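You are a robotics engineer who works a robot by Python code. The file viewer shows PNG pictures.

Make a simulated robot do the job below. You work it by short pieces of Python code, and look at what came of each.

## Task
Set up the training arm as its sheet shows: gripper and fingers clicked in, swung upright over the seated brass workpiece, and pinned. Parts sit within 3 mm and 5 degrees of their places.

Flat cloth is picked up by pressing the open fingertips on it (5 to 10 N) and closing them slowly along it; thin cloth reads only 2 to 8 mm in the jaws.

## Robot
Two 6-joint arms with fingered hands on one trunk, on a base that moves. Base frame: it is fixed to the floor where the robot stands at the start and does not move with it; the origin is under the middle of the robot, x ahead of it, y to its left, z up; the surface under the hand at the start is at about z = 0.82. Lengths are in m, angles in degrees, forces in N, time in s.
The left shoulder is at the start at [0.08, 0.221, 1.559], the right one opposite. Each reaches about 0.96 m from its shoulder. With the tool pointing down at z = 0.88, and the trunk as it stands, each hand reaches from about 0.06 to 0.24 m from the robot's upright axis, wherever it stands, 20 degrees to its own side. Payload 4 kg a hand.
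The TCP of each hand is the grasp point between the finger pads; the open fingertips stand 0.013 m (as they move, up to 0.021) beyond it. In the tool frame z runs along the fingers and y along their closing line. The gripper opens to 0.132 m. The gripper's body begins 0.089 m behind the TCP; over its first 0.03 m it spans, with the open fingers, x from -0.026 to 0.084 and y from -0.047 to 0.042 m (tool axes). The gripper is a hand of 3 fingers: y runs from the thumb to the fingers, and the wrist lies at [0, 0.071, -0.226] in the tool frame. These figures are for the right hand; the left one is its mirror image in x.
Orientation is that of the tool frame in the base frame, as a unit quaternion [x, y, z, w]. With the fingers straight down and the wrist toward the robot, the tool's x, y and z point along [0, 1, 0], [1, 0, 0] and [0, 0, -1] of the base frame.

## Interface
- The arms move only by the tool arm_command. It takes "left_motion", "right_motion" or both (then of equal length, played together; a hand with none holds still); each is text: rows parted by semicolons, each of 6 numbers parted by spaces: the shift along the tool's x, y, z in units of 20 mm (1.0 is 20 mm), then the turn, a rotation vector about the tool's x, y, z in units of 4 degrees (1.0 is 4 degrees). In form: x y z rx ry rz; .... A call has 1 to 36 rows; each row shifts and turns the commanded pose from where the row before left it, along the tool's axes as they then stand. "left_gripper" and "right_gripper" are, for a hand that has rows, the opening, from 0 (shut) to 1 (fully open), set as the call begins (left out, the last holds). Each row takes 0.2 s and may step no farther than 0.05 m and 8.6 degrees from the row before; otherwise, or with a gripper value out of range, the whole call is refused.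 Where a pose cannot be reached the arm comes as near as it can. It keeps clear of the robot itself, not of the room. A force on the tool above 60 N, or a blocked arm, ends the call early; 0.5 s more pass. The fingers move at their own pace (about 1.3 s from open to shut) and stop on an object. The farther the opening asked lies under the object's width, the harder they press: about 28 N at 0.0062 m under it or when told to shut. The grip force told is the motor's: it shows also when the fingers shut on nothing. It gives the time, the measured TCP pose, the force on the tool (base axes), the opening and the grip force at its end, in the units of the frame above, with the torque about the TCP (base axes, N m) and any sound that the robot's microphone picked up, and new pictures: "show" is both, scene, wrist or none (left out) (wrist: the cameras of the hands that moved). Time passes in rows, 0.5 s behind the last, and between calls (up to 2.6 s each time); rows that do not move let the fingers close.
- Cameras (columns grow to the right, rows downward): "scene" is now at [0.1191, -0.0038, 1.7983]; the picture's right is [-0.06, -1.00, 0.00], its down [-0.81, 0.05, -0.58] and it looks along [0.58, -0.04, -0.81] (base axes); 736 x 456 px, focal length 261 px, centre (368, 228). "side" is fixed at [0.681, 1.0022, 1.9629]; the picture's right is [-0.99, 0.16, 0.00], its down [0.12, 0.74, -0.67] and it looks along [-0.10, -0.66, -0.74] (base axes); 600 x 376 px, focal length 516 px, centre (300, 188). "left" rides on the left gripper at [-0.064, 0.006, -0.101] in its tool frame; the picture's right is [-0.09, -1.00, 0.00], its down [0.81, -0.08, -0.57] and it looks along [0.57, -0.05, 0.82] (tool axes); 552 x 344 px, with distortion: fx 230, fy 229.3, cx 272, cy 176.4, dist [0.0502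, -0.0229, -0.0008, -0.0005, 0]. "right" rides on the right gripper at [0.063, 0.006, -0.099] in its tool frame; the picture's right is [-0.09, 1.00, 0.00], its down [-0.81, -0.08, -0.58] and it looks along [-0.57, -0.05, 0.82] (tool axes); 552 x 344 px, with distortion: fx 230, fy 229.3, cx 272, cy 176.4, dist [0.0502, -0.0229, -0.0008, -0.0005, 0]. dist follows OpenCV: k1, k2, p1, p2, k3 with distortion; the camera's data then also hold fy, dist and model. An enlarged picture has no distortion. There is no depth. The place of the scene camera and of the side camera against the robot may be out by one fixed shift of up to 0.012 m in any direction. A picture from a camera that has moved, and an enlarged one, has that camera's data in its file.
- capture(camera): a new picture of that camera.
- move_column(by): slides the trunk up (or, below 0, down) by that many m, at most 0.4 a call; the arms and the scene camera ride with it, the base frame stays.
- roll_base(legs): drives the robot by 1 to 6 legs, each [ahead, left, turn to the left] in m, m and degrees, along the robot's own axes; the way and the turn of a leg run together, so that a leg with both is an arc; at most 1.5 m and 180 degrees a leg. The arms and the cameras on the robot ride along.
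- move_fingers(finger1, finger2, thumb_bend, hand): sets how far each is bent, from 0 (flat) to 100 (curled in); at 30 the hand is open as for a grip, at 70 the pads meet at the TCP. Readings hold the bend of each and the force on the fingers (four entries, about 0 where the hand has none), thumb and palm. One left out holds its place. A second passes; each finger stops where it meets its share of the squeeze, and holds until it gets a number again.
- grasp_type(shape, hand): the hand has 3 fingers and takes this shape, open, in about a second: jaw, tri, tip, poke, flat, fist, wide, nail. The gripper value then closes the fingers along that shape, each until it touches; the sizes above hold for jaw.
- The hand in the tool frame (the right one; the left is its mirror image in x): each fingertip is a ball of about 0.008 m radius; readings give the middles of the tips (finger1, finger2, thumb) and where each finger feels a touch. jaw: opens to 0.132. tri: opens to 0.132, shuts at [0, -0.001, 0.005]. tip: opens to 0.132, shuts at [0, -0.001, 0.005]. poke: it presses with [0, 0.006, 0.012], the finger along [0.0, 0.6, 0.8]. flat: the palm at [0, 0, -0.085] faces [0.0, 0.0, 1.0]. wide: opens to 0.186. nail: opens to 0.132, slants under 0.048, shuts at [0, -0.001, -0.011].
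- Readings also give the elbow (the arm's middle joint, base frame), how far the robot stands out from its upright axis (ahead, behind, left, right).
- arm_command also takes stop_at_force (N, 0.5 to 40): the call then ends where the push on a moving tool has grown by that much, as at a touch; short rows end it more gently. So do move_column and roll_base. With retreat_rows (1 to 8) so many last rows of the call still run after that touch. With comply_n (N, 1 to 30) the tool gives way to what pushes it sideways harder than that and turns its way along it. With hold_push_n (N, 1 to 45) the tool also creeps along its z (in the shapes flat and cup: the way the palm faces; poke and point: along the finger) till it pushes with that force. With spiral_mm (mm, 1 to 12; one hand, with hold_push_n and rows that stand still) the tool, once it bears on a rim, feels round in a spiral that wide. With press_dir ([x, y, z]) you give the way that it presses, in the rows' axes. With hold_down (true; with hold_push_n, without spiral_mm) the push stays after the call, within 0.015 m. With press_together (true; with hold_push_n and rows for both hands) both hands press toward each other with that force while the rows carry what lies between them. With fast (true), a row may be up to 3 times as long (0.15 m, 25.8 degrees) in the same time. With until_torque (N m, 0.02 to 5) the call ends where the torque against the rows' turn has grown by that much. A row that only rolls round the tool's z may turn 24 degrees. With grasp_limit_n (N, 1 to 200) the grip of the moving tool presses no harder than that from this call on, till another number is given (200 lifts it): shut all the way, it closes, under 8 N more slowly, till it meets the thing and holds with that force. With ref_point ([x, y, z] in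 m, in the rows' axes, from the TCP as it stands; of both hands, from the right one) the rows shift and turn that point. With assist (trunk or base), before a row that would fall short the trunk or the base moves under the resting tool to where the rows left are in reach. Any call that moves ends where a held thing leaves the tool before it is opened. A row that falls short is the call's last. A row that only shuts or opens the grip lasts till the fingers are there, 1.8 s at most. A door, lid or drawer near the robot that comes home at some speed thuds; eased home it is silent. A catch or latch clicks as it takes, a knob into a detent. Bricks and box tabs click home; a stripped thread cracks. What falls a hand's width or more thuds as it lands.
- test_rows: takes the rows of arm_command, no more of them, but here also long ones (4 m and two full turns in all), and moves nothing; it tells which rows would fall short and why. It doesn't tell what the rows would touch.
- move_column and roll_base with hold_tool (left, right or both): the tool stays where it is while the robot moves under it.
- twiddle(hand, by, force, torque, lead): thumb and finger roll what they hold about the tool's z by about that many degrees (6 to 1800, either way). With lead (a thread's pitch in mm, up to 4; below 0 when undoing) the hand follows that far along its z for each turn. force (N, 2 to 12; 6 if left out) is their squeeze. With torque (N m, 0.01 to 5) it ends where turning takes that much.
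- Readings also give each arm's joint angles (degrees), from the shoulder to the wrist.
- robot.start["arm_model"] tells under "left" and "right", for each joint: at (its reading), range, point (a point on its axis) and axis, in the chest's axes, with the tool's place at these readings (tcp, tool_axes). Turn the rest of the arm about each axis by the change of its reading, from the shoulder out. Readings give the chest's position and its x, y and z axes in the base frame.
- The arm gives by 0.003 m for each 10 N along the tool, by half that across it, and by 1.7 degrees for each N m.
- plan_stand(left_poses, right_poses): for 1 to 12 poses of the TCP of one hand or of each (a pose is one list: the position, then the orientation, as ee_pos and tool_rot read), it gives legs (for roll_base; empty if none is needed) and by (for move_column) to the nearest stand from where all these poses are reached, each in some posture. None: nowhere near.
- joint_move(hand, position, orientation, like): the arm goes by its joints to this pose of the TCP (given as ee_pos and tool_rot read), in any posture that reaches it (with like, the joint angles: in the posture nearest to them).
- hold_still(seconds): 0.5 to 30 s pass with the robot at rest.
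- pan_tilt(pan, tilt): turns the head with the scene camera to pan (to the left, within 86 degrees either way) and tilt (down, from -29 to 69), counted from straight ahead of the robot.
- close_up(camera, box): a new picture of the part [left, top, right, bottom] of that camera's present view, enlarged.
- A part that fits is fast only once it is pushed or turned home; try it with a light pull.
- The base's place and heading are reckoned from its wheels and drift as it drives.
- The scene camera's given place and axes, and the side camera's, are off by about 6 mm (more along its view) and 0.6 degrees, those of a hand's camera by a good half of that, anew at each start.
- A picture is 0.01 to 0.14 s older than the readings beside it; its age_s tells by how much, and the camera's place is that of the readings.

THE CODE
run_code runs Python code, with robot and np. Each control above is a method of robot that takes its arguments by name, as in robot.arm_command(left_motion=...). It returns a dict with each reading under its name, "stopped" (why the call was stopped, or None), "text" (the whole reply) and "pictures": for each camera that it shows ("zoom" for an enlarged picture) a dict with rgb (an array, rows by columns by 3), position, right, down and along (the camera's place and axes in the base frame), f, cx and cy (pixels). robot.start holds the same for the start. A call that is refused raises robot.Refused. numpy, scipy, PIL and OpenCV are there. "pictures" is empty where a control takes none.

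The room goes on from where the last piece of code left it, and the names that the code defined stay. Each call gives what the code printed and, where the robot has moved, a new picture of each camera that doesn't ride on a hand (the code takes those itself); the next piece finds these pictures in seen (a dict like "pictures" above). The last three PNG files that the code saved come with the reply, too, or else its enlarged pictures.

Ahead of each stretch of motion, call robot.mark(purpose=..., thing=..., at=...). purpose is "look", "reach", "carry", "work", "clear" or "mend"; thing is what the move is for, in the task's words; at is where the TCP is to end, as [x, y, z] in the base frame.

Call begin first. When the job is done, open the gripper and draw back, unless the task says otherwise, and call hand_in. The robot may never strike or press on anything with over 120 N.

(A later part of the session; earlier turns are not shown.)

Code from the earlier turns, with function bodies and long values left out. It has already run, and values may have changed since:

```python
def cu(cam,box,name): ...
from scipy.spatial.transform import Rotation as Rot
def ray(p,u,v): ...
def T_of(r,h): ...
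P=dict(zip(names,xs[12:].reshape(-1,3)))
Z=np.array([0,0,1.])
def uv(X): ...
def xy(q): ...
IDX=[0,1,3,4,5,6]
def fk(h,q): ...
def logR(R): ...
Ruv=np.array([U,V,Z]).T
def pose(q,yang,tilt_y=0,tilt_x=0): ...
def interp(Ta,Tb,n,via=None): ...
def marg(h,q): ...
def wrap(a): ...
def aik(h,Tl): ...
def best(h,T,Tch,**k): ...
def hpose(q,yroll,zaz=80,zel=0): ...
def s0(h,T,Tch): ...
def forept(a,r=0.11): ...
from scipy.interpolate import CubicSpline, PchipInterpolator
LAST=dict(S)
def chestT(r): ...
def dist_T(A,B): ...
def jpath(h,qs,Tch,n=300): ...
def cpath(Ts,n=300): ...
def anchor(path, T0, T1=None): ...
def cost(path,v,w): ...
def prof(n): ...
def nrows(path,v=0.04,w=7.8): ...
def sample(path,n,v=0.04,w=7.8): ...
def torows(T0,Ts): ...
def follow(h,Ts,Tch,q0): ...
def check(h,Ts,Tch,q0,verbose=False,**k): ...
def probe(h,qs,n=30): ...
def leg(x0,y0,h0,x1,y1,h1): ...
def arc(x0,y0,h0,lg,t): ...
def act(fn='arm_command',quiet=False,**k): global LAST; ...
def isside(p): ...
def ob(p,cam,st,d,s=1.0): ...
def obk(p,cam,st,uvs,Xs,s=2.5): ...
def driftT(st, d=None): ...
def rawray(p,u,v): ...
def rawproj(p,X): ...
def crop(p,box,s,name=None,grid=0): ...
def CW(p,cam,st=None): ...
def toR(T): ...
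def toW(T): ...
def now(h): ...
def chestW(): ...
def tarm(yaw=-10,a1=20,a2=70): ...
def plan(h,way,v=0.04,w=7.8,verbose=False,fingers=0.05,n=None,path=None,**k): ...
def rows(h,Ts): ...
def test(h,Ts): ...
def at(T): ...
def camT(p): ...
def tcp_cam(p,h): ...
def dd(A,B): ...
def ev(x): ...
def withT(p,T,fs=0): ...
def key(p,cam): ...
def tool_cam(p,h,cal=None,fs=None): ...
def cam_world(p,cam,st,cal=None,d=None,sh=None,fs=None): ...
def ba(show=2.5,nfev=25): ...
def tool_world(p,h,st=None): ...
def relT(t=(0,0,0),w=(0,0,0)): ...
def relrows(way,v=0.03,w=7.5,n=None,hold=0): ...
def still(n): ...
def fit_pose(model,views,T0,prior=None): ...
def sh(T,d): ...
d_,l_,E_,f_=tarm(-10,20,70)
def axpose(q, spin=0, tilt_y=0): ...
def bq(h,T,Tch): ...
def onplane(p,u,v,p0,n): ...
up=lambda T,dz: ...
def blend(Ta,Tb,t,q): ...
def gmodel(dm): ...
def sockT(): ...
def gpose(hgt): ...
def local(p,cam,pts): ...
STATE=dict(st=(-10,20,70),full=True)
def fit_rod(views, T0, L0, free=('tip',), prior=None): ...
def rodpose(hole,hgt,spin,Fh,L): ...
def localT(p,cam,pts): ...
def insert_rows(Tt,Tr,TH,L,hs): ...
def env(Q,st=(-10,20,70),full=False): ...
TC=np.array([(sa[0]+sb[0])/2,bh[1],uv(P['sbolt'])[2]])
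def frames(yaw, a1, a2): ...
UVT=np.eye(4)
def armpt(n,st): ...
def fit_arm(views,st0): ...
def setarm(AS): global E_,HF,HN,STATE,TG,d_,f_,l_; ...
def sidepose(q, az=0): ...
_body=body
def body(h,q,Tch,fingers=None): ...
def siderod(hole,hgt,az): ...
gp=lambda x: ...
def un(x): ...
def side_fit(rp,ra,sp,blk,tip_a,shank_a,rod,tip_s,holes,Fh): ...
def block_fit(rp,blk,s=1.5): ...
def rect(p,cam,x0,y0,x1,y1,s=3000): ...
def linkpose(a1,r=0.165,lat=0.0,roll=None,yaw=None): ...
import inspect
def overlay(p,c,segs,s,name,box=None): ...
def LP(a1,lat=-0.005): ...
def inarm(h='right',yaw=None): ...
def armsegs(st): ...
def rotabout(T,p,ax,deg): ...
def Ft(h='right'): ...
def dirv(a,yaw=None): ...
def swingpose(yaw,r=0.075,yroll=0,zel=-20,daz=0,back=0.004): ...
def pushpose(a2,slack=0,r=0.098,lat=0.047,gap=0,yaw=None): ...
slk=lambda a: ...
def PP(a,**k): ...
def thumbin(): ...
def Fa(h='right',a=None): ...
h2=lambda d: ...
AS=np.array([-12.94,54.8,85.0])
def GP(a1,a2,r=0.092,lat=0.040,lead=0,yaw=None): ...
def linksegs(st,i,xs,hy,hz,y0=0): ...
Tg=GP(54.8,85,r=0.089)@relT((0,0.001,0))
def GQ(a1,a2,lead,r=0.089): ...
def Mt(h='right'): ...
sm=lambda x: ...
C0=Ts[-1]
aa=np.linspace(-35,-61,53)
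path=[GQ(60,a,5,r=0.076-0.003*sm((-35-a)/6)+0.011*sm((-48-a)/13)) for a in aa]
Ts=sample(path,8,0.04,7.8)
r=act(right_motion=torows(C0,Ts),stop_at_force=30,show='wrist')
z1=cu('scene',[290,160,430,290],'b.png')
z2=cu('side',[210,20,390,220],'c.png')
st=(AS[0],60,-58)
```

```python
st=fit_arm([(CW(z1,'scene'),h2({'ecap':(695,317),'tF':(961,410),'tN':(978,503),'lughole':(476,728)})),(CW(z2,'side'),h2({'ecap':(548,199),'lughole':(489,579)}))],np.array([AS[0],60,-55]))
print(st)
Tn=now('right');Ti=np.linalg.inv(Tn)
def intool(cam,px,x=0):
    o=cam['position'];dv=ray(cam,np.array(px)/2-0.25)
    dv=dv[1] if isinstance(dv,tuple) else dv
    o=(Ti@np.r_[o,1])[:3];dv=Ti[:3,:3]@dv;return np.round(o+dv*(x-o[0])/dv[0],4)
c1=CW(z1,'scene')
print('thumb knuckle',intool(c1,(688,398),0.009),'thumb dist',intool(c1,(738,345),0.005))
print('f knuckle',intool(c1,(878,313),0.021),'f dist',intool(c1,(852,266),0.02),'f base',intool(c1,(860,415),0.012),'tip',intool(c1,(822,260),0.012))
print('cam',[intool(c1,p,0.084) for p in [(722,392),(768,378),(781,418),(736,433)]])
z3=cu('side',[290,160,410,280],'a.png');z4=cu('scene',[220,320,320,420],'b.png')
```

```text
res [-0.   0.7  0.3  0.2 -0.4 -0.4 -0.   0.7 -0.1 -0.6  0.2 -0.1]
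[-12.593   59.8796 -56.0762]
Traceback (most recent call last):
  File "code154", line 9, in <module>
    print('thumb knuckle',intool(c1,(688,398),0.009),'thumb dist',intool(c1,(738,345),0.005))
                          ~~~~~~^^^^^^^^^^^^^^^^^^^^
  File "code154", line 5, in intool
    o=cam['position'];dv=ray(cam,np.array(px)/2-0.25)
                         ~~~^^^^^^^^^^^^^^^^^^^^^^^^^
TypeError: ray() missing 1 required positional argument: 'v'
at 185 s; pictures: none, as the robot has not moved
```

```python
AS=np.array([-12.7,60,-56.0]);setarm(AS)
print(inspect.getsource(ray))
def intool(cam,px,x=0):
    o=cam['position'];dv=ray(cam,*(np.array(px)/2-0.25))
    o=(Ti@np.r_[o,1])[:3];dv=Ti[:3,:3]@dv;return np.round(o+dv*(x-o[0])/dv[0],4)
c1=CW(z1,'scene')
print('thumb knuckle',intool(c1,(688,398),0.009),'thumb dist',intool(c1,(738,345),0.005))
print('f knuckle',intool(c1,(878,313),0.021),'f dist',intool(c1,(852,266),0.02),'f base',intool(c1,(860,415),0.012),'tip',intool(c1,(822,260),0.012))
print('cam',[intool(c1,p,0.08) for p in [(722,392),(768,378),(781,418),(736,433)]])
z3=cu('side',[290,160,410,280],'a.png');z4=cu('scene',[220,320,320,420],'b.png')
```

```text
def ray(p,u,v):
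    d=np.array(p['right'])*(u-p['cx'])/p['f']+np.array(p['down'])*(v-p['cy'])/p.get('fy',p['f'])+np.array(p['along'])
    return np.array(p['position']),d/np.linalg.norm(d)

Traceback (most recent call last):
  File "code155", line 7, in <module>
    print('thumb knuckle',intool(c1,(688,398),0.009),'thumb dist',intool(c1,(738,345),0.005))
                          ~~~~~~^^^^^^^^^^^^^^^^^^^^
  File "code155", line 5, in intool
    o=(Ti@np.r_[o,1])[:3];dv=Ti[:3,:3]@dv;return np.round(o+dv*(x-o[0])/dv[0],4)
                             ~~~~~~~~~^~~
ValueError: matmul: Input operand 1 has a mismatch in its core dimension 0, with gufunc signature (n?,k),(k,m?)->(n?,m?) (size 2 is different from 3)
at 185 s; pictures: none, as the robot has not moved
```

```python
def intool(cam,px,x=0):
    o,dv=ray(cam,*(np.array(px)/2-0.25))
    o=(Ti@np.r_[o,1])[:3];dv=Ti[:3,:3]@dv;return np.round(o+dv*(x-o[0])/dv[0],4)
print('thumb knuckle',intool(c1,(688,398),0.009),'thumb dist',intool(c1,(738,345),0.005))
print('f knuckle',intool(c1,(878,313),0.021),'f dist',intool(c1,(852,266),0.02),'f base',intool(c1,(860,415),0.012),'tip',intool(c1,(822,260),0.012))
print('cam',[intool(c1,p,0.08) for p in [(722,392),(768,378),(781,418),(736,433)]])
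z3=cu('side',[290,160,410,280],'a.png');z4=cu('scene',[220,320,320,420],'b.png')
```

```text
thumb knuckle [ 0.009  -0.0509 -0.0401] thumb dist [ 0.005  -0.0262 -0.0158]
f knuckle [ 0.021   0.0478 -0.0393] f dist [ 0.02    0.0381 -0.0069] f base [ 0.012   0.0313 -0.083 ] tip [0.012  0.0214 0.0105]
cam [array([ 0.08  , -0.0021, -0.1047]), array([ 0.08  ,  0.0181, -0.1055]), array([ 0.08  ,  0.0222, -0.1269]), array([ 0.08  ,  0.0029, -0.127 ])]
at 185 s; pictures: a.png, b.png
```

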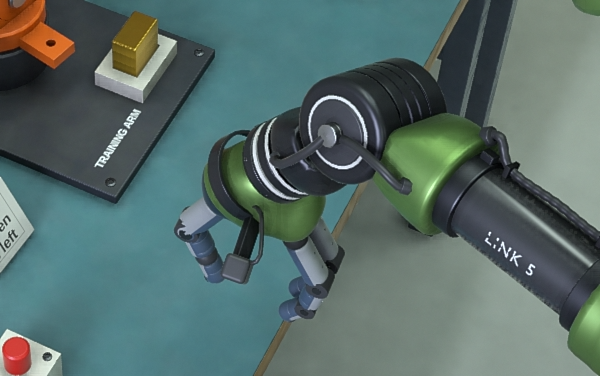

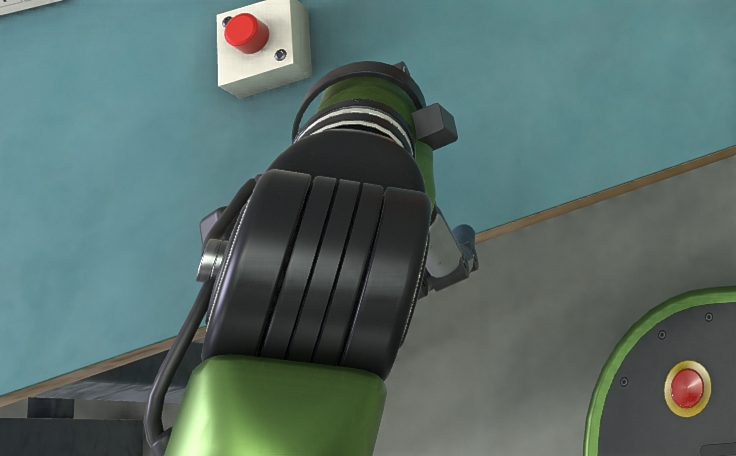

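```python
def body(h,q,Tch,fingers=None):
    Q,r,nm=_body(h,q,Tch,None);T=Tch@fk(h,q)[0];sx=1 if h=='right' else -1
    L=[([-sx*0.05,-0.005,-0.135],0.022,'box'),([sx*0.07,0.009,-0.112],0.018,'cam')]
    if fingers is not None:
        for x,s in ((0.012,1),(-0.012,1),(0,-1)):
            b=np.array([x,s*0.03,-0.085]);k=np.array([x,s*(0.042+0.25*fingers),-0.04+0.03*fingers]);m=np.array([x,s*(0.021+0.42*fingers),-0.012]);t=np.array([x,s*(fingers/2+0.008),0.005])
            for a_,b_,rr in ((b,k,0.0115),(k,m,0.01),(m,t,0.0085)):
                L+=[(a_+(b_-a_)*u,rr,'fin' if s>0 else 'thumb') for u in (0,0.33,0.67,1)]
    return np.r_[Q,np.array([(T@np.r_[p,1])[:3] for p,_,_ in L])@Ruv],np.r_[r,[l[1] for l in L]],nm+[l[2] for l in L]
def dcyl(Q,a,b,r):
    ax=b-a;Lh=np.linalg.norm(ax);ax=ax/Lh;t=(Q-a)@ax;rad=np.linalg.norm(Q-a-np.outer(t,ax),axis=1)-r;al=np.abs(t-Lh/2)-Lh/2
    return np.minimum(np.maximum(rad,al),0)+np.hypot(np.maximum(rad,0),np.maximum(al,0))
env0=globals().get('env0',env)
def env(Q,st=(-10,20,70),full=False):
    o=env0(Q,st,full);d,l,E,f=tarm(*st)
    o['turret']=np.minimum(np.minimum(dcyl(Q,TC-[0,0,0.11],TC-[0,0,0.028],0.047),dcyl(Q,TC-0.031*l,TC+0.031*l,0.027)),dcyl(Q,TC-0.036*l,TC+0.036*l,0.012))
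    o['hub']=np.minimum(dcyl(Q,E-0.02*l,E+0.066*l,0.025),dcyl(Q,E-0.027*l,E,0.017))
    return o
Tch=chestW();BH=uv(P['blockhole']);PIN=uv(P['pin']);print(BH,PIN)
def allclear(h,T,st,fingers,skip=()):
    q=s0(h,T,Tch)
    if q is None: return None
    Q,r,nm=body(h,q,Tch,fingers);o=[]
    for k,dv in env(Q,st,True).items():
        if k in skip: continue
        i=np.argmin(dv-r);o.append((round(float(dv[i]-r[i]),3),nm[i],k))
    return bq(h,T,Tch),sorted(o)[:3]
for ya in range(-180,180,15):
    print(ya,allclear('left',pose([BH[0],BH[1],0.913],ya),(-90,60,-90),0.03),'| pick',bq('left',pose([PIN[0],PIN[1],0.878],ya),Tch))
```

```text
[-0.4298  0.5614  0.8818] [-0.6598  0.3602  0.8843]
-180 ((26, [6, 21, 74, 40, -89, 99]), [(-0.02, 'thumb', 'turret'), (-0.007, 'thumb', 'upper'), (-0.002, 'wr', 'sheet')]) | pick (2, [42, -5, 101, 38, -113, 72])
-165 ((34, [6, 18, 79, 37, -81, 112]), [(-0.016, 'thumb', 'turret'), (0.0, 'thumb', 'upper'), (0.007, 'wr', 'sheet')]) | pick (11, [43, -8, 104, 40, -104, 83])
-150 ((42, [5, 15, 82, 31, -73, 126]), [(-0.009, 'thumb', 'turret'), (0.006, 'box', 'upper'), (0.02, 'wr', 'sheet')]) | pick (21, [43, -11, 107, 40, -94, 94])
-135 ((30, [3, 13, 85, 23, -66, 142]), [(0.0, 'thumb', 'turret'), (0.003, 'box', 'upper'), (0.025, 'fin', 'sheet')]) | pick (31, [43, -13, 109, 38, -84, 106])
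-120 ((11, [1, 12, 87, 13, -61, 161]), [(0.006, 'box', 'upper'), (0.007, 'thumb', 'turret'), (0.02, 'cam', 'sheet')]) | pick (36, [41, -16, 111, 34, -74, 119])
-105 ((-8, [-1, 12, 87, 0, -59, -180]), [(0.004, 'cam', 'sheet'), (0.013, 'thumb', 'turret'), (0.014, 'box', 'upper')]) | pick (34, [39, -18, 113, 27, -65, 135])
-90 ((12, [-4, 12, 87, -13, -61, -160]), [(-0.008, 'cam', 'sheet'), (0.003, 'wr', 'hub'), (0.008, 'fin', 'turret')]) | pick (17, [35, -19, 114, 16, -58, 155])
-75 ((30, [-6, 13, 85, -23, -66, -142]), [(-0.009, 'wr', 'hub'), (-0.006, 'wr', 'upper'), (-0.004, 'cam', 'sheet')]) | pick (-5, [31, -20, 114, 2, -54, 177])
-60 ((42, [-7, 15, 82, -32, -73, -126]), [(-0.013, 'wr', 'upper'), (-0.012, 'wr', 'hub'), (-0.004, 'fin', 'turret')]) | pick (13, [27, -20, 114, -13, -56, -159])
-45 ((34, [-8, 18, 79, -37, -81, -112]), [(-0.016, 'fa', 'hub'), (-0.011, 'wr', 'upper'), (-0.01, 'fin', 'turret')]) | pick (33, [23, -18, 113, -25, -63, -139])
-30 ((25, [-9, 21, 74, -40, -90, -99]), [(-0.019, 'fa', 'hub'), (-0.015, 'fa', 'upper'), (-0.015, 'fin', 'turret')]) | pick (35, [20, -16, 112, -33, -72, -123])
-15 ((17, [-9, 24, 69, -40, -98, -86]), [(-0.02, 'fin', 'turret'), (-0.019, 'fa', 'hub'), (-0.015, 'fa', 'upper')]) | pick (33, [19, -14, 110, -38, -82, -109])
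0 ((10, [-8, 28, 64, -38, -105, -74]), [(-0.016, 'fa', 'hub'), (-0.016, 'fin', 'turret'), (-0.011, 'fa', 'upper')]) | pick (23, [18, -11, 107, -40, -92, -97])
15 ((3, [-8, 31, 59, -34, -112, -60]), [(-0.02, 'fin', 'turret'), (-0.011, 'fa', 'hub'), (-0.008, 'fin', 'upper')]) | pick (13, [18, -8, 105, -40, -102, -86])
30 ((-3, [-6, 34, 54, -28, -118, -46]), [(-0.015, 'fin', 'turret'), (-0.009, 'cam', 'upper'), (-0.002, 'fa', 'hub')]) | pick (4, [19, -6, 102, -39, -111, -75])
45 ((-6, [-5, 36, 50, -20, -121, -31]), [(-0.02, 'cam', 'upper'), (-0.01, 'fin', 'turret'), (0.004, 'fa1', 'hub')]) | pick (-4, [21, -3, 99, -35, -119, -63])
60 ((-9, [-3, 38, 47, -10, -124, -16]), [(-0.019, 'cam', 'upper'), (-0.004, 'fin', 'turret'), (0.013, 'fa1', 'hub')]) | pick (-10, [23, -1, 97, -30, -125, -50])
75 ((-9, [-1, 38, 46, 0, -124, 0]), [(-0.006, 'cam', 'upper'), (0.001, 'fin', 'turret'), (0.009, 'box', 'sheet')]) | pick (-16, [25, 0, 96, -22, -131, -35])
90 ((-9, [0, 38, 47, 10, -124, 16]), [(0.007, 'box', 'sheet'), (0.008, 'fin', 'turret'), (0.009, 'cam', 'upper')]) | pick (-19, [27, 1, 95, -12, -134, -19])
105 ((-6, [2, 36, 50, 20, -121, 32]), [(0.013, 'box', 'sheet'), (0.013, 'thumb', 'turret'), (0.021, 'palm', 'upper')]) | pick (-21, [30, 2, 94, -1, -136, -2])
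120 ((-2, [4, 34, 54, 28, -117, 47]), [(0.007, 'thumb', 'turret'), (0.021, 'thumb', 'upper'), (0.023, 'box', 'sheet')]) | pick (-20, [33, 1, 94, 10, -135, 16])
135 ((3, [5, 31, 59, 34, -112, 61]), [(0.0, 'thumb', 'turret'), (0.01, 'wr', 'sheet'), (0.011, 'thumb', 'upper')]) | pick (-17, [35, 0, 95, 20, -132, 32])
150 ((10, [6, 28, 64, 38, -105, 74]), [(-0.009, 'thumb', 'turret'), (-0.0, 'thumb', 'upper'), (-0.0, 'wr', 'sheet')]) | pick (-12, [38, -1, 97, 28, -127, 47])
165 ((17, [6, 24, 69, 40, -98, 87]), [(-0.016, 'thumb', 'turret'), (-0.008, 'thumb', 'upper'), (-0.005, 'wr', 'sheet')]) | pick (-5, [40, -3, 99, 34, -120, 60])
at 185 s; pictures: none, as the robot has not moved
```

```python
def minclear(h,T,st,fingers,skip=()):
    q=s0(h,T,Tch)
    if q is None: return None
    Q,r,nm=body(h,q,Tch,fingers);best=(9,)
    for k,dv in env(Q,st,True).items():
        if k in skip: continue
        i=np.argmin(dv-r)
        if dv[i]-r[i]<best[0]: best=(round(float(dv[i]-r[i]),3),nm[i],k)
    return best,round(marg(h,q)),np.round(q[IDX]).astype(int).tolist()
res=[]
for ya in list(range(-180,-20,10))+list(range(70,180,10)):
    for ty in (-30,-20,-10,0,10,20,30):
        for tx in (-20,-10,0,10,20,30):
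            a=minclear('left',pose([BH[0],BH[1],0.913],ya,ty,tx),(-90,60,-90),0.028)
            if a is None or a[1]<8 or a[0][0]<0.008: continue
            b=minclear('left',pose([BH[0],BH[1],0.955],ya,ty,tx),(-90,60,-90),0.028)
            res.append((min(a[0],b[0]),ya,ty,tx,a[1],a[2]))
res.sort(reverse=True)
for x in res[:45]: print(x)
T=pose([0,0,0],-120,0,20);print(uv(T[:3,2]),uv(pose([0,0,0],-120,20,0)[:3,2]))
```

```text
((-0.007, 'cam', 'sheet'), -80, 10, -20, 14, [3, 22, 73, 2, -74, -158])
[ 0.171   0.2962 -0.9397] [ 0.2962 -0.171  -0.9397]
at 185 s; pictures: none, as the robot has not moved
```

```python
res=[]
for ya in list(range(-180,-20,10))+list(range(70,180,10)):
    for ty in (-30,-20,-10,0,10,20,30):
        for tx in (-20,-10,0,10,20,30):
            a=minclear('left',pose([BH[0],BH[1],0.913],ya,ty,tx),(-90,60,-90),0.028)
            if a is None or a[1]<4: continue
            res.append((a[0],ya,ty,tx,a[1],a[2]))
res.sort(reverse=True)
for x in res[:25]: print(x)
for ya in (-150,-135,-120):
    for ty,tx in ((0,10),(0,20),(10,10),(-10,10),(10,0),(-10,0)):
        print(ya,ty,tx,allclear('left',pose([BH[0],BH[1],0.913],ya,ty,tx),(-90,60,-90),0.028))
```

```text
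((0.012, 'fin', 'turret'), -90, 10, -20, 4, [3, 24, 71, 6, -74, -168])
((0.011, 'fin', 'turret'), -90, 0, -20, 7, [-1, 25, 70, -5, -76, -165])
((0.009, 'fin', 'turret'), -80, 10, -20, 14, [3, 22, 73, 2, -74, -158])
((0.008, 'cam', 'sheet'), -90, 10, -10, 6, [2, 17, 81, 3, -67, -166])
((0.007, 'wr', 'sheet'), 100, -20, -20, 5, [7, 17, 80, 26, -110, 19])
((0.007, 'thumb', 'turret'), 110, -20, -20, 10, [6, 15, 83, 27, -105, 30])
((0.007, 'thumb', 'turret'), -120, 10, 0, 14, [5, 14, 83, 24, -64, 158])
((0.007, 'thumb', 'turret'), -120, 0, -10, 9, [0, 18, 80, 8, -69, 163])
((0.007, 'fin', 'turret'), -80, 0, -20, 17, [-1, 25, 70, -8, -77, -155])
((0.007, 'fa', 'hub'), -90, -10, -20, 11, [-5, 27, 65, -16, -77, -161])
((0.006, 'thumb', 'turret'), -120, 10, -10, 12, [4, 20, 76, 19, -71, 160])
((0.006, 'thumb', 'turret'), -120, 0, -20, 7, [-2, 25, 70, 5, -76, 165])
((0.006, 'fin', 'turret'), -80, -10, -20, 20, [-5, 29, 64, -18, -79, -152])
((0.006, 'box', 'upper'), -120, 0, 0, 11, [1, 12, 87, 13, -61, 161])
((0.005, 'thumb', 'turret'), -120, 10, -20, 10, [3, 27, 65, 16, -77, 162])
((0.005, 'thumb', 'turret'), -130, 0, 10, 30, [5, 8, 90, 29, -56, 142])
((0.005, 'palm', 'sheet'), -120, 10, 10, 18, [7, 8, 89, 30, -55, 154])
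((0.005, 'cam', 'sheet'), -90, 0, -10, 9, [-2, 18, 80, -8, -69, -163])
((0.005, 'cam', 'sheet'), -130, 0, 20, 40, [7, 3, 92, 40, -48, 132])
((0.004, 'thumb', 'turret'), 120, -20, -20, 14, [5, 13, 85, 28, -101, 40])
((0.004, 'palm', 'sheet'), 110, -30, -20, 13, [10, 12, 83, 35, -102, 24])
((0.004, 'cam', 'sheet'), -110, 10, 10, 4, [5, 7, 91, 20, -50, 168])
((0.003, 'thumb', 'turret'), -120, -20, 30, 33, [-3, -5, 95, 18, -19, 139])
((0.003, 'thumb', 'turret'), -130, 10, 0, 25, [6, 16, 81, 30, -68, 147])
((0.003, 'thumb', 'turret'), -130, 0, -10, 20, [0, 19, 79, 14, -71, 152])
-150 0 10 ((47, [8, 12, 85, 42, -68, 120]), [(-0.004, 'thumb', 'turret'), (0.01, 'fl', 'sheet'), (0.016, 'thumb', 'upper')])
-150 0 20 ((50, [12, 9, 85, 54, -65, 111]), [(-0.002, 'palm', 'sheet'), (0.002, 'thumb', 'turret'), (0.02, 'thumb', 'upper')])
-150 10 10 ((41, [11, 17, 78, 47, -74, 122]), [(-0.015, 'fl', 'sheet'), (0.0, 'thumb', 'turret'), (0.02, 'thumb', 'upper')])
-150 -10 10 ((53, [5, 7, 90, 37, -62, 116]), [(-0.009, 'thumb', 'turret'), (0.009, 'thumb', 'upper'), (0.017, 'fin', 'sheet')])
-150 10 0 ((37, [7, 21, 74, 38, -78, 128]), [(-0.005, 'fl', 'sheet'), (-0.005, 'thumb', 'turret'), (0.016, 'thumb', 'upper')])
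-150 -10 0 ((47, [1, 11, 88, 25, -66, 125]), [(-0.012, 'thumb', 'turret'), (-0.011, 'box', 'upper'), (0.025, 'fin', 'sheet')])
-135 0 10 ((36, [6, 8, 89, 33, -59, 136]), [(0.004, 'thumb', 'turret'), (0.01, 'box', 'upper'), (0.019, 'palm', 'sheet')])
-135 0 20 ((46, [9, 4, 91, 45, -52, 126]), [(0.006, 'palm', 'sheet'), (0.006, 'thumb', 'turret'), (0.024, 'box', 'upper')])
-135 10 10 ((36, [9, 12, 84, 41, -64, 136]), [(-0.004, 'fl', 'sheet'), (0.003, 'thumb', 'turret'), (0.028, 'thumb', 'upper')])
-135 -10 10 ((36, [2, 5, 93, 24, -52, 136]), [(-0.008, 'box', 'upper'), (-0.002, 'thumb', 'turret'), (0.014, 'cam', 'sheet')])
-135 10 0 ((30, [7, 17, 79, 32, -70, 142]), [(0.001, 'thumb', 'turret'), (0.004, 'fl', 'sheet'), (0.026, 'thumb', 'upper')])
-135 -10 0 ((28, [-1, 10, 89, 14, -60, 144]), [(-0.022, 'box', 'upper'), (-0.005, 'thumb', 'turret'), (0.019, 'wr', 'hub')])
-120 0 10 ((16, [2, 6, 92, 18, -51, 156]), [(0.001, 'box', 'upper'), (0.004, 'cam', 'sheet'), (0.008, 'thumb', 'turret')])
-120 0 20 ((24, [4, 1, 94, 28, -40, 148]), [(-0.008, 'cam', 'sheet'), (0.007, 'box', 'upper'), (0.01, 'thumb', 'turret')])
-120 10 10 ((18, [7, 8, 89, 30, -55, 154]), [(0.005, 'palm', 'sheet'), (0.008, 'thumb', 'turret'), (0.026, 'box', 'upper')])
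-120 -10 10 ((12, [-2, 5, 93, 6, -47, 160]), [(-0.023, 'box', 'upper'), (0.006, 'cam', 'sheet'), (0.007, 'thumb', 'turret')])
-120 10 0 ((14, [5, 14, 83, 24, -64, 158]), [(0.007, 'thumb', 'turret'), (0.009, 'fl', 'sheet'), (0.029, 'box', 'upper')])
-120 -10 0 ((8, [-4, 11, 88, 1, -58, 164]), [(-0.016, 'box', 'upper'), (-0.001, 'wr', 'hub'), (0.006, 'thumb', 'turret')])
at 185 s; pictures: none, as the robot has not moved
```

```python
def LG(a2,yaw=None,rel=25,daz=10,r=0.089,back=0.005,a1=60):
    yaw=AS[0] if yaw is None else yaw;d,l,E,f=tarm(yaw,a1,a2)
    z=dirv(a2-90+rel,yaw);y=-l;Rm=np.array([np.cross(y,z),y,z]).T
    Rm=Rot.from_rotvec(f*np.radians(daz)).as_matrix()@Rm
    T=np.eye(4);T[:3,:3]=Rm;T[:3,3]=E+r*f+0.043*l-back*Rm[:,2];return UVT@T
print('z.l',uv(LG(-90)[:3,2])@l_)
for rel in (15,25,35):
  for daz in (5,10,15):
    print(rel,daz,[bq('right',LG(a,y,rel,daz),Tch) for a,y in [(-56,None),(-90,None),(-90,-50),(-90,-90)]],bq('right',LG(-56,None,rel,daz,back=0.05),Tch))
```

```text
z.l 0.15737869562426257
15 5 [(13, [-5, 22, 91, 28, -63, -159]), (-2, [-2, 20, 73, 70, -45, -174]), (39, [-20, -9, 108, -31, -24, -68]), (23, [-58, 0, 99, -79, -92, -18])] (13, [-1, 23, 95, 29, -69, -159])
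15 10 [(17, [-5, 19, 94, 24, -59, -155]), (4, [-3, 16, 78, 66, -40, -168]), (39, [-24, -9, 108, -46, -29, -53]), (17, [-59, 3, 95, -79, -98, -17])] (16, [-2, 20, 100, 25, -65, -156])
15 15 [(21, [-7, 16, 97, 19, -55, -151]), (10, [-5, 14, 82, 61, -35, -162]), (39, [-28, -9, 108, -56, -36, -43]), (12, [-60, 6, 92, -80, -103, -15])] (20, [-3, 16, 103, 21, -61, -152])
25 5 [(15, [-8, 24, 92, 16, -67, -157]), (8, [-4, 20, 79, 54, -48, -164]), (36, [-21, -6, 111, -24, -38, -82]), (20, [-57, 2, 103, -72, -95, -31])] (14, [-6, 25, 97, 18, -74, -158])
25 10 [(19, [-9, 21, 95, 12, -64, -153]), (14, [-5, 17, 83, 48, -44, -158]), (35, [-25, -6, 112, -35, -42, -71]), (14, [-58, 5, 100, -73, -101, -28])] (18, [-7, 22, 101, 13, -71, -154])
25 15 [(23, [-10, 19, 98, 7, -61, -149]), (22, [-6, 15, 87, 42, -41, -150]), (36, [-28, -6, 111, -44, -47, -62]), (9, [-58, 8, 96, -74, -106, -26])] (22, [-8, 19, 104, 9, -68, -150])
35 5 [(15, [-12, 26, 92, 5, -71, -157]), (14, [-6, 21, 84, 40, -53, -158]), (34, [-23, -2, 113, -23, -51, -90]), (15, [-54, 5, 105, -66, -100, -42])] (14, [-10, 28, 97, 6, -78, -158])
35 10 [(19, [-13, 24, 95, 1, -69, -153]), (21, [-7, 19, 87, 34, -50, -151]), (34, [-26, -2, 113, -31, -54, -82]), (10, [-55, 8, 102, -67, -105, -39])] (18, [-12, 25, 100, 2, -76, -154])
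35 15 [(24, [-14, 21, 97, -4, -67, -148]), (29, [-8, 16, 90, 27, -48, -143]), (34, [-29, -2, 113, -38, -59, -75]), (6, [-56, 10, 99, -68, -109, -36])] (22, [-13, 23, 103, -3, -74, -150])
at 185 s; pictures: none, as the robot has not moved
```

```python
L_=xy(l_);Tn=now('right')
robot.mark(purpose='clear',thing='forearm',at=at(sh(Tn,-0.045*L_)))
r=act(right_motion=relrows([relT((0,0.002,0))],n=2),right_gripper=0.36,show='wrist')
crop(r['pictures']['right'],(0,0,552,344),2,'a.png');print(Ft(),LAST['right_fingertips'],LAST['right_finger forces'])
Tch=chestW();Tn=now('right')
Tpre=LG(AS[2],back=0.048)
tr=xy(dirv(AS[2]+90))
A=sh(Tn,-0.044*L_+0.002*tr)
qA=follow('right',[A],Tch,np.array(LAST['right_joint angles']))[0];qP=s0('right',Tpre,Tch)
print(np.round(qA),np.round(qP))
jp=anchor(jpath('right',[qA,qP],Tch,200),A)
fz=xy(f_)
def off(T): x=uv(T[:3,3])-E_;return np.round([x@f_,x@dirv(AS[2]+90),x@l_],3)
print([off(T) for T in jp[::25]],off(Tpre))
```

```text
t 186.6 stopped: None
  right uv [-0.1936  0.5608  1.0765] F [-0.2, 0.1, 0.3] M [-0.01, -0.01, 0.01] open 0.048 grip 0.1 q [-19.2, -0.3, 0.0, 96.9, 40.7, -28.6, 29.2]
  ["right joints allow a turn about the tool's z of: [70.0, -250.0]"]
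[ 0.2  0.2 -0.2] [[0.0122, 0.0317, 0.0054], [-0.0128, 0.0318, 0.0047], [0.0003, -0.0323, 0.0043]] [0.0, 0.1, 0.0, 0.1, 0.1, 0.0]
[-21.  -6.   0. 103.  37. -28.  33.] [  -7.   22.    0.  101.   13.  -71. -154.]
[array([ 0.086, -0.002, -0.006]), array([0.036, 0.007, 0.014]), array([-0.005,  0.004,  0.023]), array([-0.032, -0.007,  0.025]), array([-0.039, -0.02 ,  0.024]), array([-0.028, -0.027,  0.023]), array([-0.001, -0.021,  0.023]), array([0.034, 0.003, 0.028])] [0.069 0.043 0.035]
at 187 s; pictures: scene, side, a.png
```

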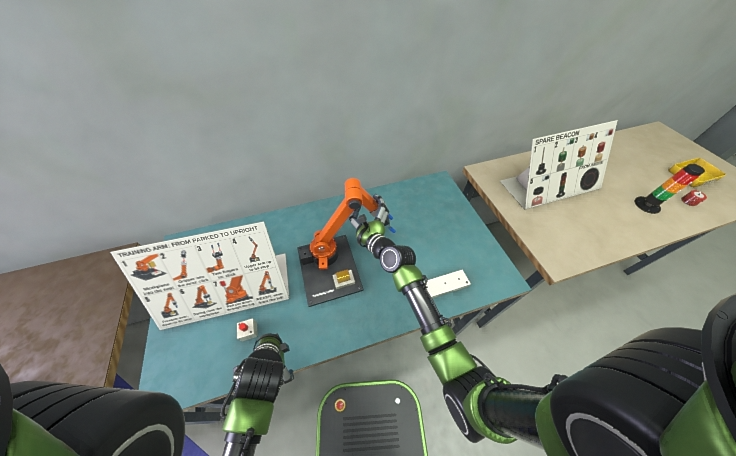

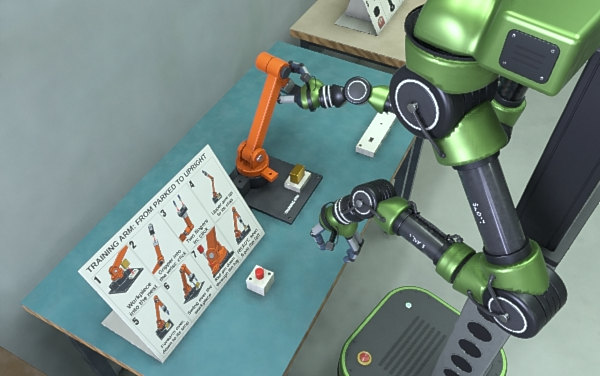

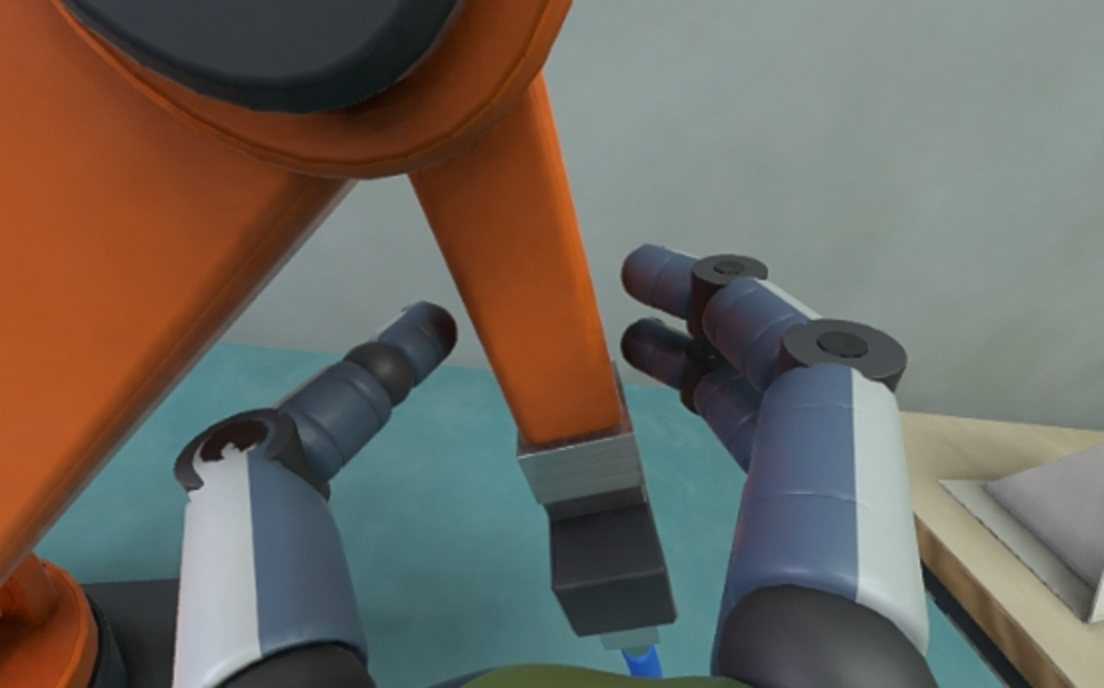

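```python
def FP(a,b,c): return E_+a*f_+b*dirv(AS[2]+90)+c*l_
print(Rot.from_matrix(A[:3,:3].T@Tpre[:3,:3]).as_rotvec(degrees=True))
way=[Tn,sh(Tn,-0.03*L_),blend(A,Tpre,0.02,FP(0.087,0.012,-0.014)),blend(A,Tpre,0.15,FP(0.088,0.052,-0.016)),blend(A,Tpre,0.5,FP(0.078,0.078,0.002)),blend(A,Tpre,0.85,FP(0.064,0.068,0.026)),Tpre]
pR=cpath(way)
# left
YP=-130
TL0=now('left');qL0=np.array(LAST['left_joint angles'])
Tpin=lambda z,ya=YP:pose([PIN[0],PIN[1],z],ya)
qL1=s0('left',Tpin(0.925),Tch);print(qL0,np.round(qL1))
jl=anchor(jpath('left',[qL0,qL1],Tch,200),TL0)
print([np.round(uv(T[:3,3]),3) for T in jl[::25]]);print([np.round(uv(T[:3,2]),2) for T in jl[::25]])
print(nrows(pR,0.025,8.2),nrows(jl,0.04,8.2))
TsR=sample(pR,nrows(pR,0.025,8.2),0.025,8.2)
check('right',TsR,Tch,LAST['right_joint angles'],True,fingers=0.06,**STATE);
```

```text
[-34.7702 -97.6727 116.5429]
[  -8.1  -46.6    0.   134.4  -21.4  -53.1 -145.5] [ 42. -14.   0. 118.  37. -87. 116.]
[array([-0.54 ,  0.214,  0.917]), array([-0.483,  0.244,  0.92 ]), array([-0.46 ,  0.305,  0.944]), array([-0.484,  0.371,  0.969]), array([-0.543,  0.418,  0.979]), array([-0.611,  0.431,  0.967]), array([-0.659,  0.414,  0.943]), array([-0.674,  0.384,  0.924])]
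[array([-0., -0., -1.]), array([ 0.42,  0.09, -0.9 ]), array([ 0.62,  0.39, -0.68]), array([ 0.51,  0.72, -0.47]), array([ 0.18,  0.9 , -0.4 ]), array([-0.19,  0.85, -0.49]), array([-0.38,  0.59, -0.71]), array([-0.3 ,  0.26, -0.92])]
24 42
[-0.1885  0.5526  1.0765] [-20.  -1.  98.  40. -29.  30.] 49 (0.002, 'fin', 'fore')
[-0.1916  0.5337  1.0765] [-20.  -4. 101.  39. -28.  32.] 46 (0.012, 'fin', 'fore')
[-0.1854  0.5113  1.0822] [-20.  -7. 106.  37. -29.  36.] 41 (0.026, 'thumb', 'fore')
[-0.1705  0.4991  1.0927] [-20.  -9. 110.  33. -31.  47.] 37 (0.025, 'thumb', 'fore')
[-0.1572  0.4968  1.1008] [-19.  -9. 113.  29. -33.  59.] 34 (0.023, 'thumb', 'fore')
[-0.1499  0.4987  1.1068] [-19.  -8. 115.  24. -35.  71.] 32 (0.021, 'thumb', 'fore')
[-0.1459  0.5015  1.1116] [-19.  -6. 116.  19. -37.  84.] 31 (0.012, 'thumb', 'hub')
[-0.1424  0.504   1.1158] [-19.  -4. 117.  15. -39.  95.] 30 (0.004, 'thumb', 'hub')
[-0.1393  0.5063  1.1195] [-19.  -2. 118.  11. -42. 105.] 29 (0.004, 'thumb', 'hub')
[-0.1365  0.5082  1.1227] [-19.   0. 118.   9. -46. 115.] 29 (0.009, 'thumb', 'hub')
[-0.1342  0.5099  1.1254] [-18.   2. 118.   7. -49. 124.] 29 (0.016, 'thumb', 'hub')
[-0.1323  0.5113  1.1275] [-17.   4. 118.   6. -52. 132.] 29 (0.025, 'thumb', 'hub')
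[-0.1309  0.5125  1.129 ] [-17.   7. 118.   6. -55. 140.] 29 (0.033, 'thumb', 'hub')
[-0.1304  0.5146  1.1303] [-15.   9. 117.   6. -58. 148.] 24 (0.037, 'thumb', 'fore')
[-0.131   0.518   1.1316] [-14.  11. 116.   6. -61. 155.] 17 (0.039, 'thumb', 'fore')
[-0.1324  0.5221  1.1326] [-13.  13. 115.   6. -64. 162.] 10 (0.04, 'thumb', 'fore')
[-0.1344  0.5268  1.1335] [-12.  16. 113.   7. -66. 169.] 3 (0.041, 'thumb', 'fore')
[-0.1369  0.5317  1.1342] [-11.  18. 111.   7. -68. 176.] -4 (0.042, 'thumb', 'fore')
[-0.1398  0.5364  1.1346] [-10.  19. 109.   9. -70. 183.] -11 (0.042, 'thumb', 'fore')
[-0.1431  0.5408  1.1341] [ -9.  21. 107.  10. -71. 190.] -18 (0.041, 'thumb', 'fore')
[-0.1478  0.5452  1.1293] [ -8.  22. 105.  11. -71. 196.] -24 (0.035, 'fin', 'fore')
[-0.1525  0.5488  1.1231] [ -7.  22. 103.  12. -71. 201.] -29 (0.028, 'fin', 'fore')
[-0.1557  0.5511  1.1188] [ -7.  22. 101.  13. -71. 204.] -32 (0.023, 'fin', 'fore')
[-0.1574  0.5523  1.1167] [ -7.  22. 101.  13. -71. 206.] -34 (0.021, 'fin', 'fore')
right 24 rows; joint margin -34.0 clear (0.002, 'fin', 'fore')
at 187 s; pictures: none, as the robot has not moved
```

```python
def hpar(T):
    z=uv(T[:3,2]);az=np.degrees(np.arctan2(z[1],z[0]));el=np.degrees(np.arcsin(z[2]));r_=np.cross(z,Z);r_/=np.linalg.norm(r_);u_=np.cross(r_,z);y=uv(T[:3,1])
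    return np.array([np.degrees(np.arctan2(y@u_,y@r_))%360,az%360,el])
pa,pb=hpar(Tn),hpar(Tpre);print(pa,pb)
def HP(t,q,t2=None):
    t2=t if t2 is None else t2
    return hpose(q,pa[0]+(pb[0]-pa[0])*t,pa[1]+(pb[1]-pa[1])*t2,pa[2]+(pb[2]-pa[2])*t2)
Tg=LG(AS[2])
kt=[0,0.07,0.13,0.24,0.5,0.76,0.9,1.0]
kq=[uv(Tn[:3,3]),uv(Tn[:3,3])-0.032*l_,FP(0.087,0.012,-0.016),FP(0.088,0.055,-0.02),FP(0.082,0.085,0.004),FP(0.066,0.072,0.028),uv(Tpre[:3,3]),uv(Tg[:3,3])]
kr=[0,0,0.01,0.12,0.5,0.88,0.995,1]
fq=PchipInterpolator(kt,np.c_[np.array(kq),kr]);pR=[HP(x[3],x[:3]) for x in fq(np.linspace(0,1,300))]
nR=nrows(pR,0.022,8.3);TsR=sample(pR,nR,0.022,8.3);print(nR)
check('right',TsR,Tch,LAST['right_joint angles'],True,fingers=0.06,**STATE);
qL1=s0('left',Tpin(0.935),Tch)
jl=anchor(jpath('left',[qL0,qL1],Tch,300),TL0)
print(nrows(jl,0.04,8.3))
Tl=sample(jl,44,0.04,8.3);check('left',Tl,Tch,qL0,False,fingers=0.048,**STATE);
```

```text
[23.7656 76.7471 -0.147 ] [190.6047 149.9463 -58.1538]
34
[-0.1881  0.5536  1.0765] [-19.  -1.  98.  40. -29.  30.] 49 (0.002, 'fin', 'fore')
[-0.1916  0.5369  1.0765] [-20.  -4. 100.  39. -28.  32.] 47 (0.01, 'fin', 'fore')
[-0.1892  0.5162  1.0792] [-20.  -7. 104.  38. -29.  32.] 43 (0.026, 'thumb', 'upper')
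[-0.1779  0.5016  1.0885] [-18.  -9. 109.  36. -36.  31.] 38 (0.03, 'thumb', 'fore')
[-0.1629  0.4961  1.0983] [-14.  -9. 113.  35. -47.  28.] 34 (0.032, 'thumb', 'fore')
[-0.1521  0.4938  1.1054] [-10.  -7. 116.  33. -58.  24.] 31 (0.036, 'thumb', 'fore')
[-0.1459  0.4938  1.11  ] [ -8.  -6. 118.  30. -67.  20.] 29 (0.039, 'thumb', 'fore')
[-0.1412  0.4948  1.1135] [ -7.  -4. 118.  28. -74.  15.] 29 (0.042, 'thumb', 'fore')
[-0.1371  0.4963  1.1165] [ -6.  -1. 119.  25. -81.  10.] 28 (0.044, 'thumb', 'fore')
[-0.1336  0.4982  1.1191] [ -5.   1. 119.  23. -87.   4.] 28 (0.047, 'thumb', 'fore')
[-0.1306  0.5002  1.1214] [ -5.   3. 118.  20. -92.  -3.] 23 (0.049, 'thumb', 'grip')
[-0.1281  0.5025  1.1234] [ -5.   5. 118.  16. -96. -10.] 19 (0.05, 'thumb', 'grip')
[-0.1261  0.5048  1.1251] [ -4.   7. 117.  13. -99. -17.] 16 (0.052, 'thumb', 'grip')
[-0.1245  0.5071  1.1266] [  -5.    9.  117.   10. -101.  -24.] 14 (0.055, 'thumb', 'grip')
[-0.1235  0.5094  1.1279] [  -5.   11.  116.    6. -103.  -32.] 12 (0.057, 'fin', 'fore')
[-0.123   0.5117  1.1289] [  -5.   12.  115.    3. -103.  -40.] 12 (0.054, 'fin', 'fore')
[-0.123   0.5139  1.1298] [  -5.   13.  114.    0. -103.  -48.] 12 (0.05, 'fin', 'hub')
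[-0.1234  0.5161  1.1307] [  -6.   14.  114.   -2. -101.  -56.] 14 (0.048, 'fin', 'hub')
[-0.1241  0.5185  1.1314] [  -6.   15.  113.   -5. -100.  -64.] 15 (0.045, 'fin', 'hub')
[-0.1249  0.5209  1.1321] [ -6.  16. 112.  -6. -98. -71.] 17 (0.044, 'fin', 'hub')
[-0.126   0.5234  1.1328] [ -6.  17. 112.  -7. -95. -79.] 20 (0.043, 'fin', 'hub')
[-0.1273  0.5259  1.1334] [ -6.  17. 111.  -7. -93. -86.] 22 (0.041, 'fin', 'fore')
[-0.1287  0.5285  1.1339] [ -6.  18. 110.  -7. -90. -94.] 25 (0.039, 'fin', 'fore')
[-0.1303  0.5312  1.1344] [  -6.   18.  110.   -6.  -87. -102.] 28 (0.036, 'fin', 'hub')
[-0.1322  0.534   1.1348] [  -6.   19.  109.   -4.  -84. -109.] 31 (0.034, 'fin', 'hub')
[-0.1343  0.5368  1.1351] [  -6.   20.  108.   -2.  -81. -117.] 34 (0.033, 'fin', 'hub')
[-0.1368  0.5399  1.1352] [  -6.   20.  107.    1.  -79. -125.] 36 (0.033, 'fin', 'hub')
[-0.1401  0.5428  1.134 ] [  -6.   21.  106.    4.  -77. -133.] 38 (0.032, 'fin', 'hub')
[-0.1445  0.5455  1.1305] [  -6.   22.  104.    7.  -75. -141.] 31 (0.03, 'fin', 'fore')
[-0.151   0.5488  1.1239] [  -6.   22.  102.   11.  -72. -149.] 23 (0.026, 'fin', 'fore')
[-0.1627  0.5554  1.1088] [  -7.   22.  100.   13.  -69. -153.] 19 (0.014, 'fin', 'fore')
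[-0.1703  0.5598  1.0942] [  -8.   22.   97.   12.  -67. -153.] 19 (0.008, 'fin', 'fore')
[-0.1748  0.5624  1.0848] [  -9.   21.   96.   12.  -65. -153.] 19 (0.007, 'fin', 'fore')
[-0.177   0.5636  1.0801] [  -9.   21.   95.   12.  -64. -153.] 19 (0.008, 'fin', 'fore')
right 34 rows; joint margin 12.1 clear (0.002, 'fin', 'fore')
42
left 44 rows; joint margin 13.0 clear (0.054, 'thumb', 'sheet')
at 187 s; pictures: none, as the robot has not moved
```

```python
c=cost(jl,0.04,8.3);k=int(np.searchsorted(c,prof(34)[-1]*0.995))
Tl1=sample(jl[:k],34,0.04,8.3);jl2=jl[k-1:]
print(k,nrows(jl2,0.04,8.3),uv(Tl1[-1][:3,3]))
rr=rows('right',TsR);rl=rows('left',Tl1)
t=robot.test_rows(left_motion=rl,right_motion=rr)['text'];print(t[:300])
if t.startswith('every row'):
    robot.mark(purpose='reach',thing='forearm',at=at(Tg))
    r=act(left_motion=rl,right_motion=rr,right_gripper=0.46,show='wrist')
    print(dd(Tg,now('right')),dd(Tl1[-1],now('left')))
    zr=cu('right',[150,0,400,300],'z.png')
    overlay(zr,CW(zr,'right'),linksegs(AS,2,(0.03,0.114),0.015,0.015,0.043)+armsegs(AS)[2:],2,'a.png')
    z1=cu('scene',[290,150,450,290],'b.png');overlay(z1,CW(z1,'scene'),armsegs(AS),2,'b.png')
```

```text
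239 10 [-0.6682  0.4054  0.9434]
left hand would fall short: row 18, 19, 20, 21, 22, 23, 24 (row 18: the arm would meet the robot's body; short by 0.01 m and 5.0 degrees; another posture of the arm reaches the last pose; with assist the robot looks for a place from which the rows are in reach)
left fingertips at the last pose, as n
at 187 s; pictures: scene, side
```

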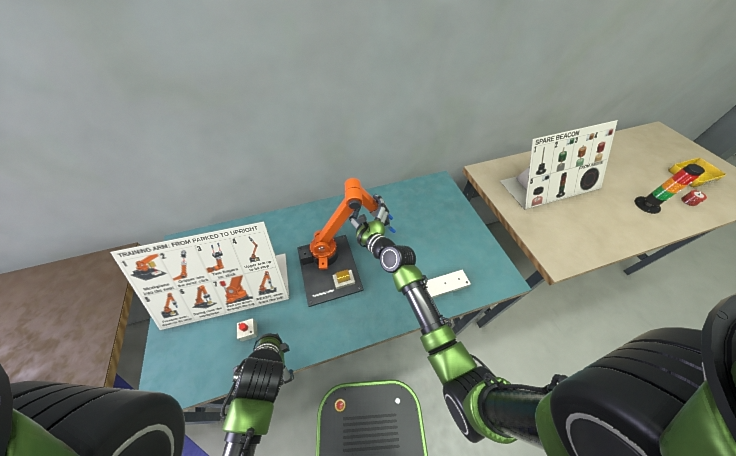

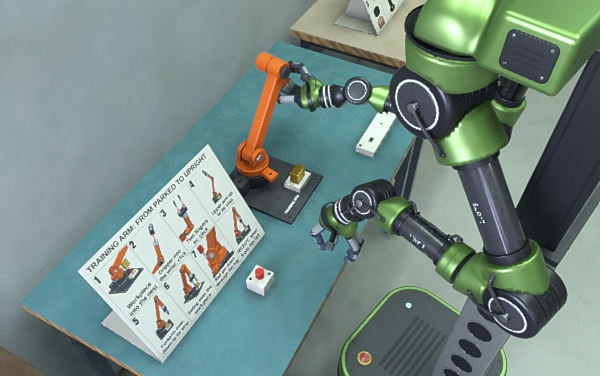

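```python
best=None
for j1,j2,j4,j6 in [(14,-24,130,-70),(14,-24,134,-75),(12,-25,132,-65),(16,-22,134,-70),(10,-26,130,-62)]:
    qm=np.array([j1,j2,0,j4,5,j6,-25.])
    jl=anchor(jpath('left',[qL0,qm,qL1],Tch,300),TL0);Tl=sample(jl,44,0.04,8.3)
    print((j1,j2,j4,j6),nrows(jl,0.04,8.3),[np.round(uv(T[:3,3]),2).tolist() for T in jl[::50]]);check('left',Tl,Tch,qL0,False,fingers=0.048,**STATE)
    print('   ',robot.test_rows(left_motion=rows('left',Tl[:36]))['text'][:110].split('\n')[0])
```

```text
(14, -24, 130, -70) 42 [[-0.54, 0.21, 0.92], [-0.46, 0.3, 0.96], [-0.46, 0.41, 1.02], [-0.53, 0.48, 1.06], [-0.63, 0.48, 1.03], [-0.68, 0.43, 0.98]]
left 44 rows; joint margin 12.9 clear (0.035, 'thumb', 'sheet')
    every row is in reach
(14, -24, 134, -75) 42 [[-0.54, 0.21, 0.92], [-0.46, 0.3, 0.96], [-0.46, 0.4, 1.03], [-0.53, 0.47, 1.08], [-0.63, 0.48, 1.06], [-0.68, 0.43, 0.99]]
left 44 rows; joint margin 12.9 clear (0.051, 'thumb', 'sheet')
    every row is in reach
(12, -25, 132, -65) 42 [[-0.54, 0.21, 0.92], [-0.45, 0.31, 0.97], [-0.45, 0.42, 1.05], [-0.53, 0.48, 1.09], [-0.63, 0.49, 1.06], [-0.68, 0.44, 0.99]]
left 44 rows; joint margin 12.9 clear (0.037, 'thumb', 'sheet')
    every row is in reach
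(16, -22, 134, -70) 42 [[-0.54, 0.21, 0.92], [-0.46, 0.31, 0.97], [-0.46, 0.42, 1.05], [-0.54, 0.49, 1.11], [-0.64, 0.5, 1.09], [-0.69, 0.45, 1.0]]
left 44 rows; joint margin 12.9 clear (0.045, 'thumb', 'sheet')
    every row is in reach
(10, -26, 130, -62) 42 [[-0.54, 0.21, 0.92], [-0.44, 0.31, 0.96], [-0.44, 0.41, 1.04], [-0.52, 0.48, 1.07], [-0.62, 0.49, 1.04], [-0.67, 0.44, 0.97]]
left 44 rows; joint margin 12.9 clear (0.029, 'thumb', 'sheet')
    every row is in reach
at 187 s; pictures: scene, side
```

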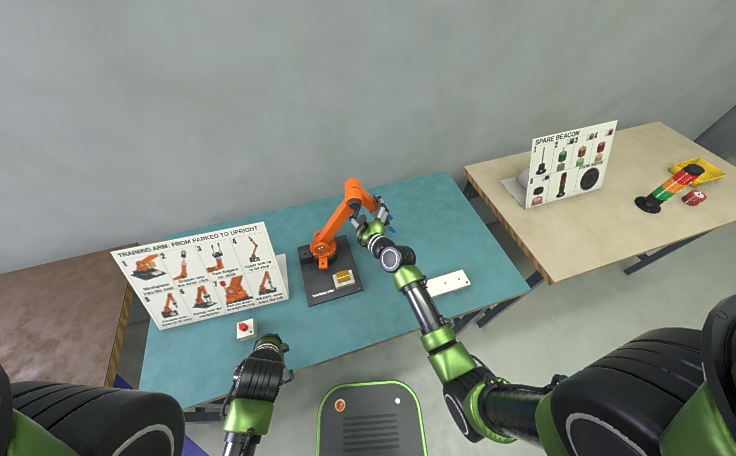

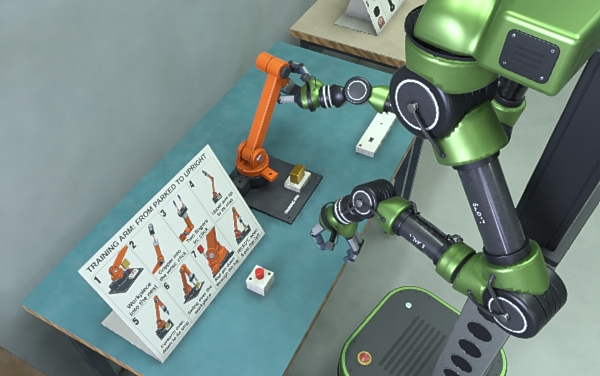

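```python
for j1,j2,j4,j6 in [(14,-25,128,-95),(16,-24,126,-100),(18,-22,124,-100),(12,-27,128,-100),(20,-20,126,-102)]:
    qm=np.array([j1,j2,0,j4,5,j6,-25.])
    jl=anchor(jpath('left',[qL0,qm,qL1],Tch,300),TL0);Tl=sample(jl,44,0.04,8.3)
    print((j1,j2,j4,j6),nrows(jl,0.04,8.3),[np.round(uv(T[:3,3]),2).tolist() for T in jl[::40]]);check('left',Tl,Tch,qL0,False,fingers=0.048,**STATE)
    print('   ',robot.test_rows(left_motion=rows('left',Tl[:36]))['text'][:110].split('\n')[0])
```

```text
(14, -25, 128, -95) 41 [[-0.54, 0.21, 0.92], [-0.49, 0.23, 0.92], [-0.47, 0.28, 0.94], [-0.48, 0.34, 0.95], [-0.53, 0.4, 0.97], [-0.6, 0.42, 0.97], [-0.66, 0.4, 0.95], [-0.67, 0.37, 0.94]]
left 44 rows; joint margin 13.0 clear (0.056, 'fin', 'sheet')
    left hand would fall short: row 24, 25, 26, 27, 28 (row 24: the arm would meet the robot's body; short by 0.01
(16, -24, 126, -100) 41 [[-0.54, 0.21, 0.92], [-0.5, 0.22, 0.91], [-0.47, 0.26, 0.92], [-0.49, 0.32, 0.94], [-0.54, 0.38, 0.95], [-0.6, 0.41, 0.95], [-0.66, 0.39, 0.94], [-0.67, 0.37, 0.93]]
left 44 rows; joint margin 13.0 clear (0.058, 'fin', 'sheet')
    left hand would fall short: row 22, 23, 24, 25, 26 (row 22: the arm would meet the robot's body; short by 0.01
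(18, -22, 124, -100) 41 [[-0.54, 0.21, 0.92], [-0.5, 0.22, 0.91], [-0.48, 0.27, 0.92], [-0.49, 0.33, 0.93], [-0.54, 0.39, 0.94], [-0.61, 0.41, 0.95], [-0.66, 0.4, 0.94], [-0.67, 0.37, 0.93]]
left 44 rows; joint margin 13.1 clear (0.05, 'fin', 'sheet')
    every row is in reach
(12, -27, 128, -100) 41 [[-0.54, 0.21, 0.92], [-0.49, 0.21, 0.91], [-0.47, 0.25, 0.93], [-0.48, 0.31, 0.94], [-0.53, 0.37, 0.95], [-0.59, 0.39, 0.95], [-0.64, 0.38, 0.94], [-0.66, 0.36, 0.93]]
left 44 rows; joint margin 13.0 clear (0.068, 'fin', 'sheet')
    left hand would fall short: row 25, 26, 27, 28, 29, 30 (row 25: the arm would meet the robot's body; short by 
(20, -20, 126, -102) 41 [[-0.54, 0.21, 0.92], [-0.51, 0.23, 0.92], [-0.48, 0.28, 0.93], [-0.5, 0.35, 0.95], [-0.55, 0.4, 0.96], [-0.62, 0.42, 0.96], [-0.67, 0.4, 0.95], [-0.68, 0.37, 0.94]]
left 44 rows; joint margin 12.9 clear (0.052, 'fin', 'sheet')
    every row is in reach
at 187 s; pictures: scene, side
```

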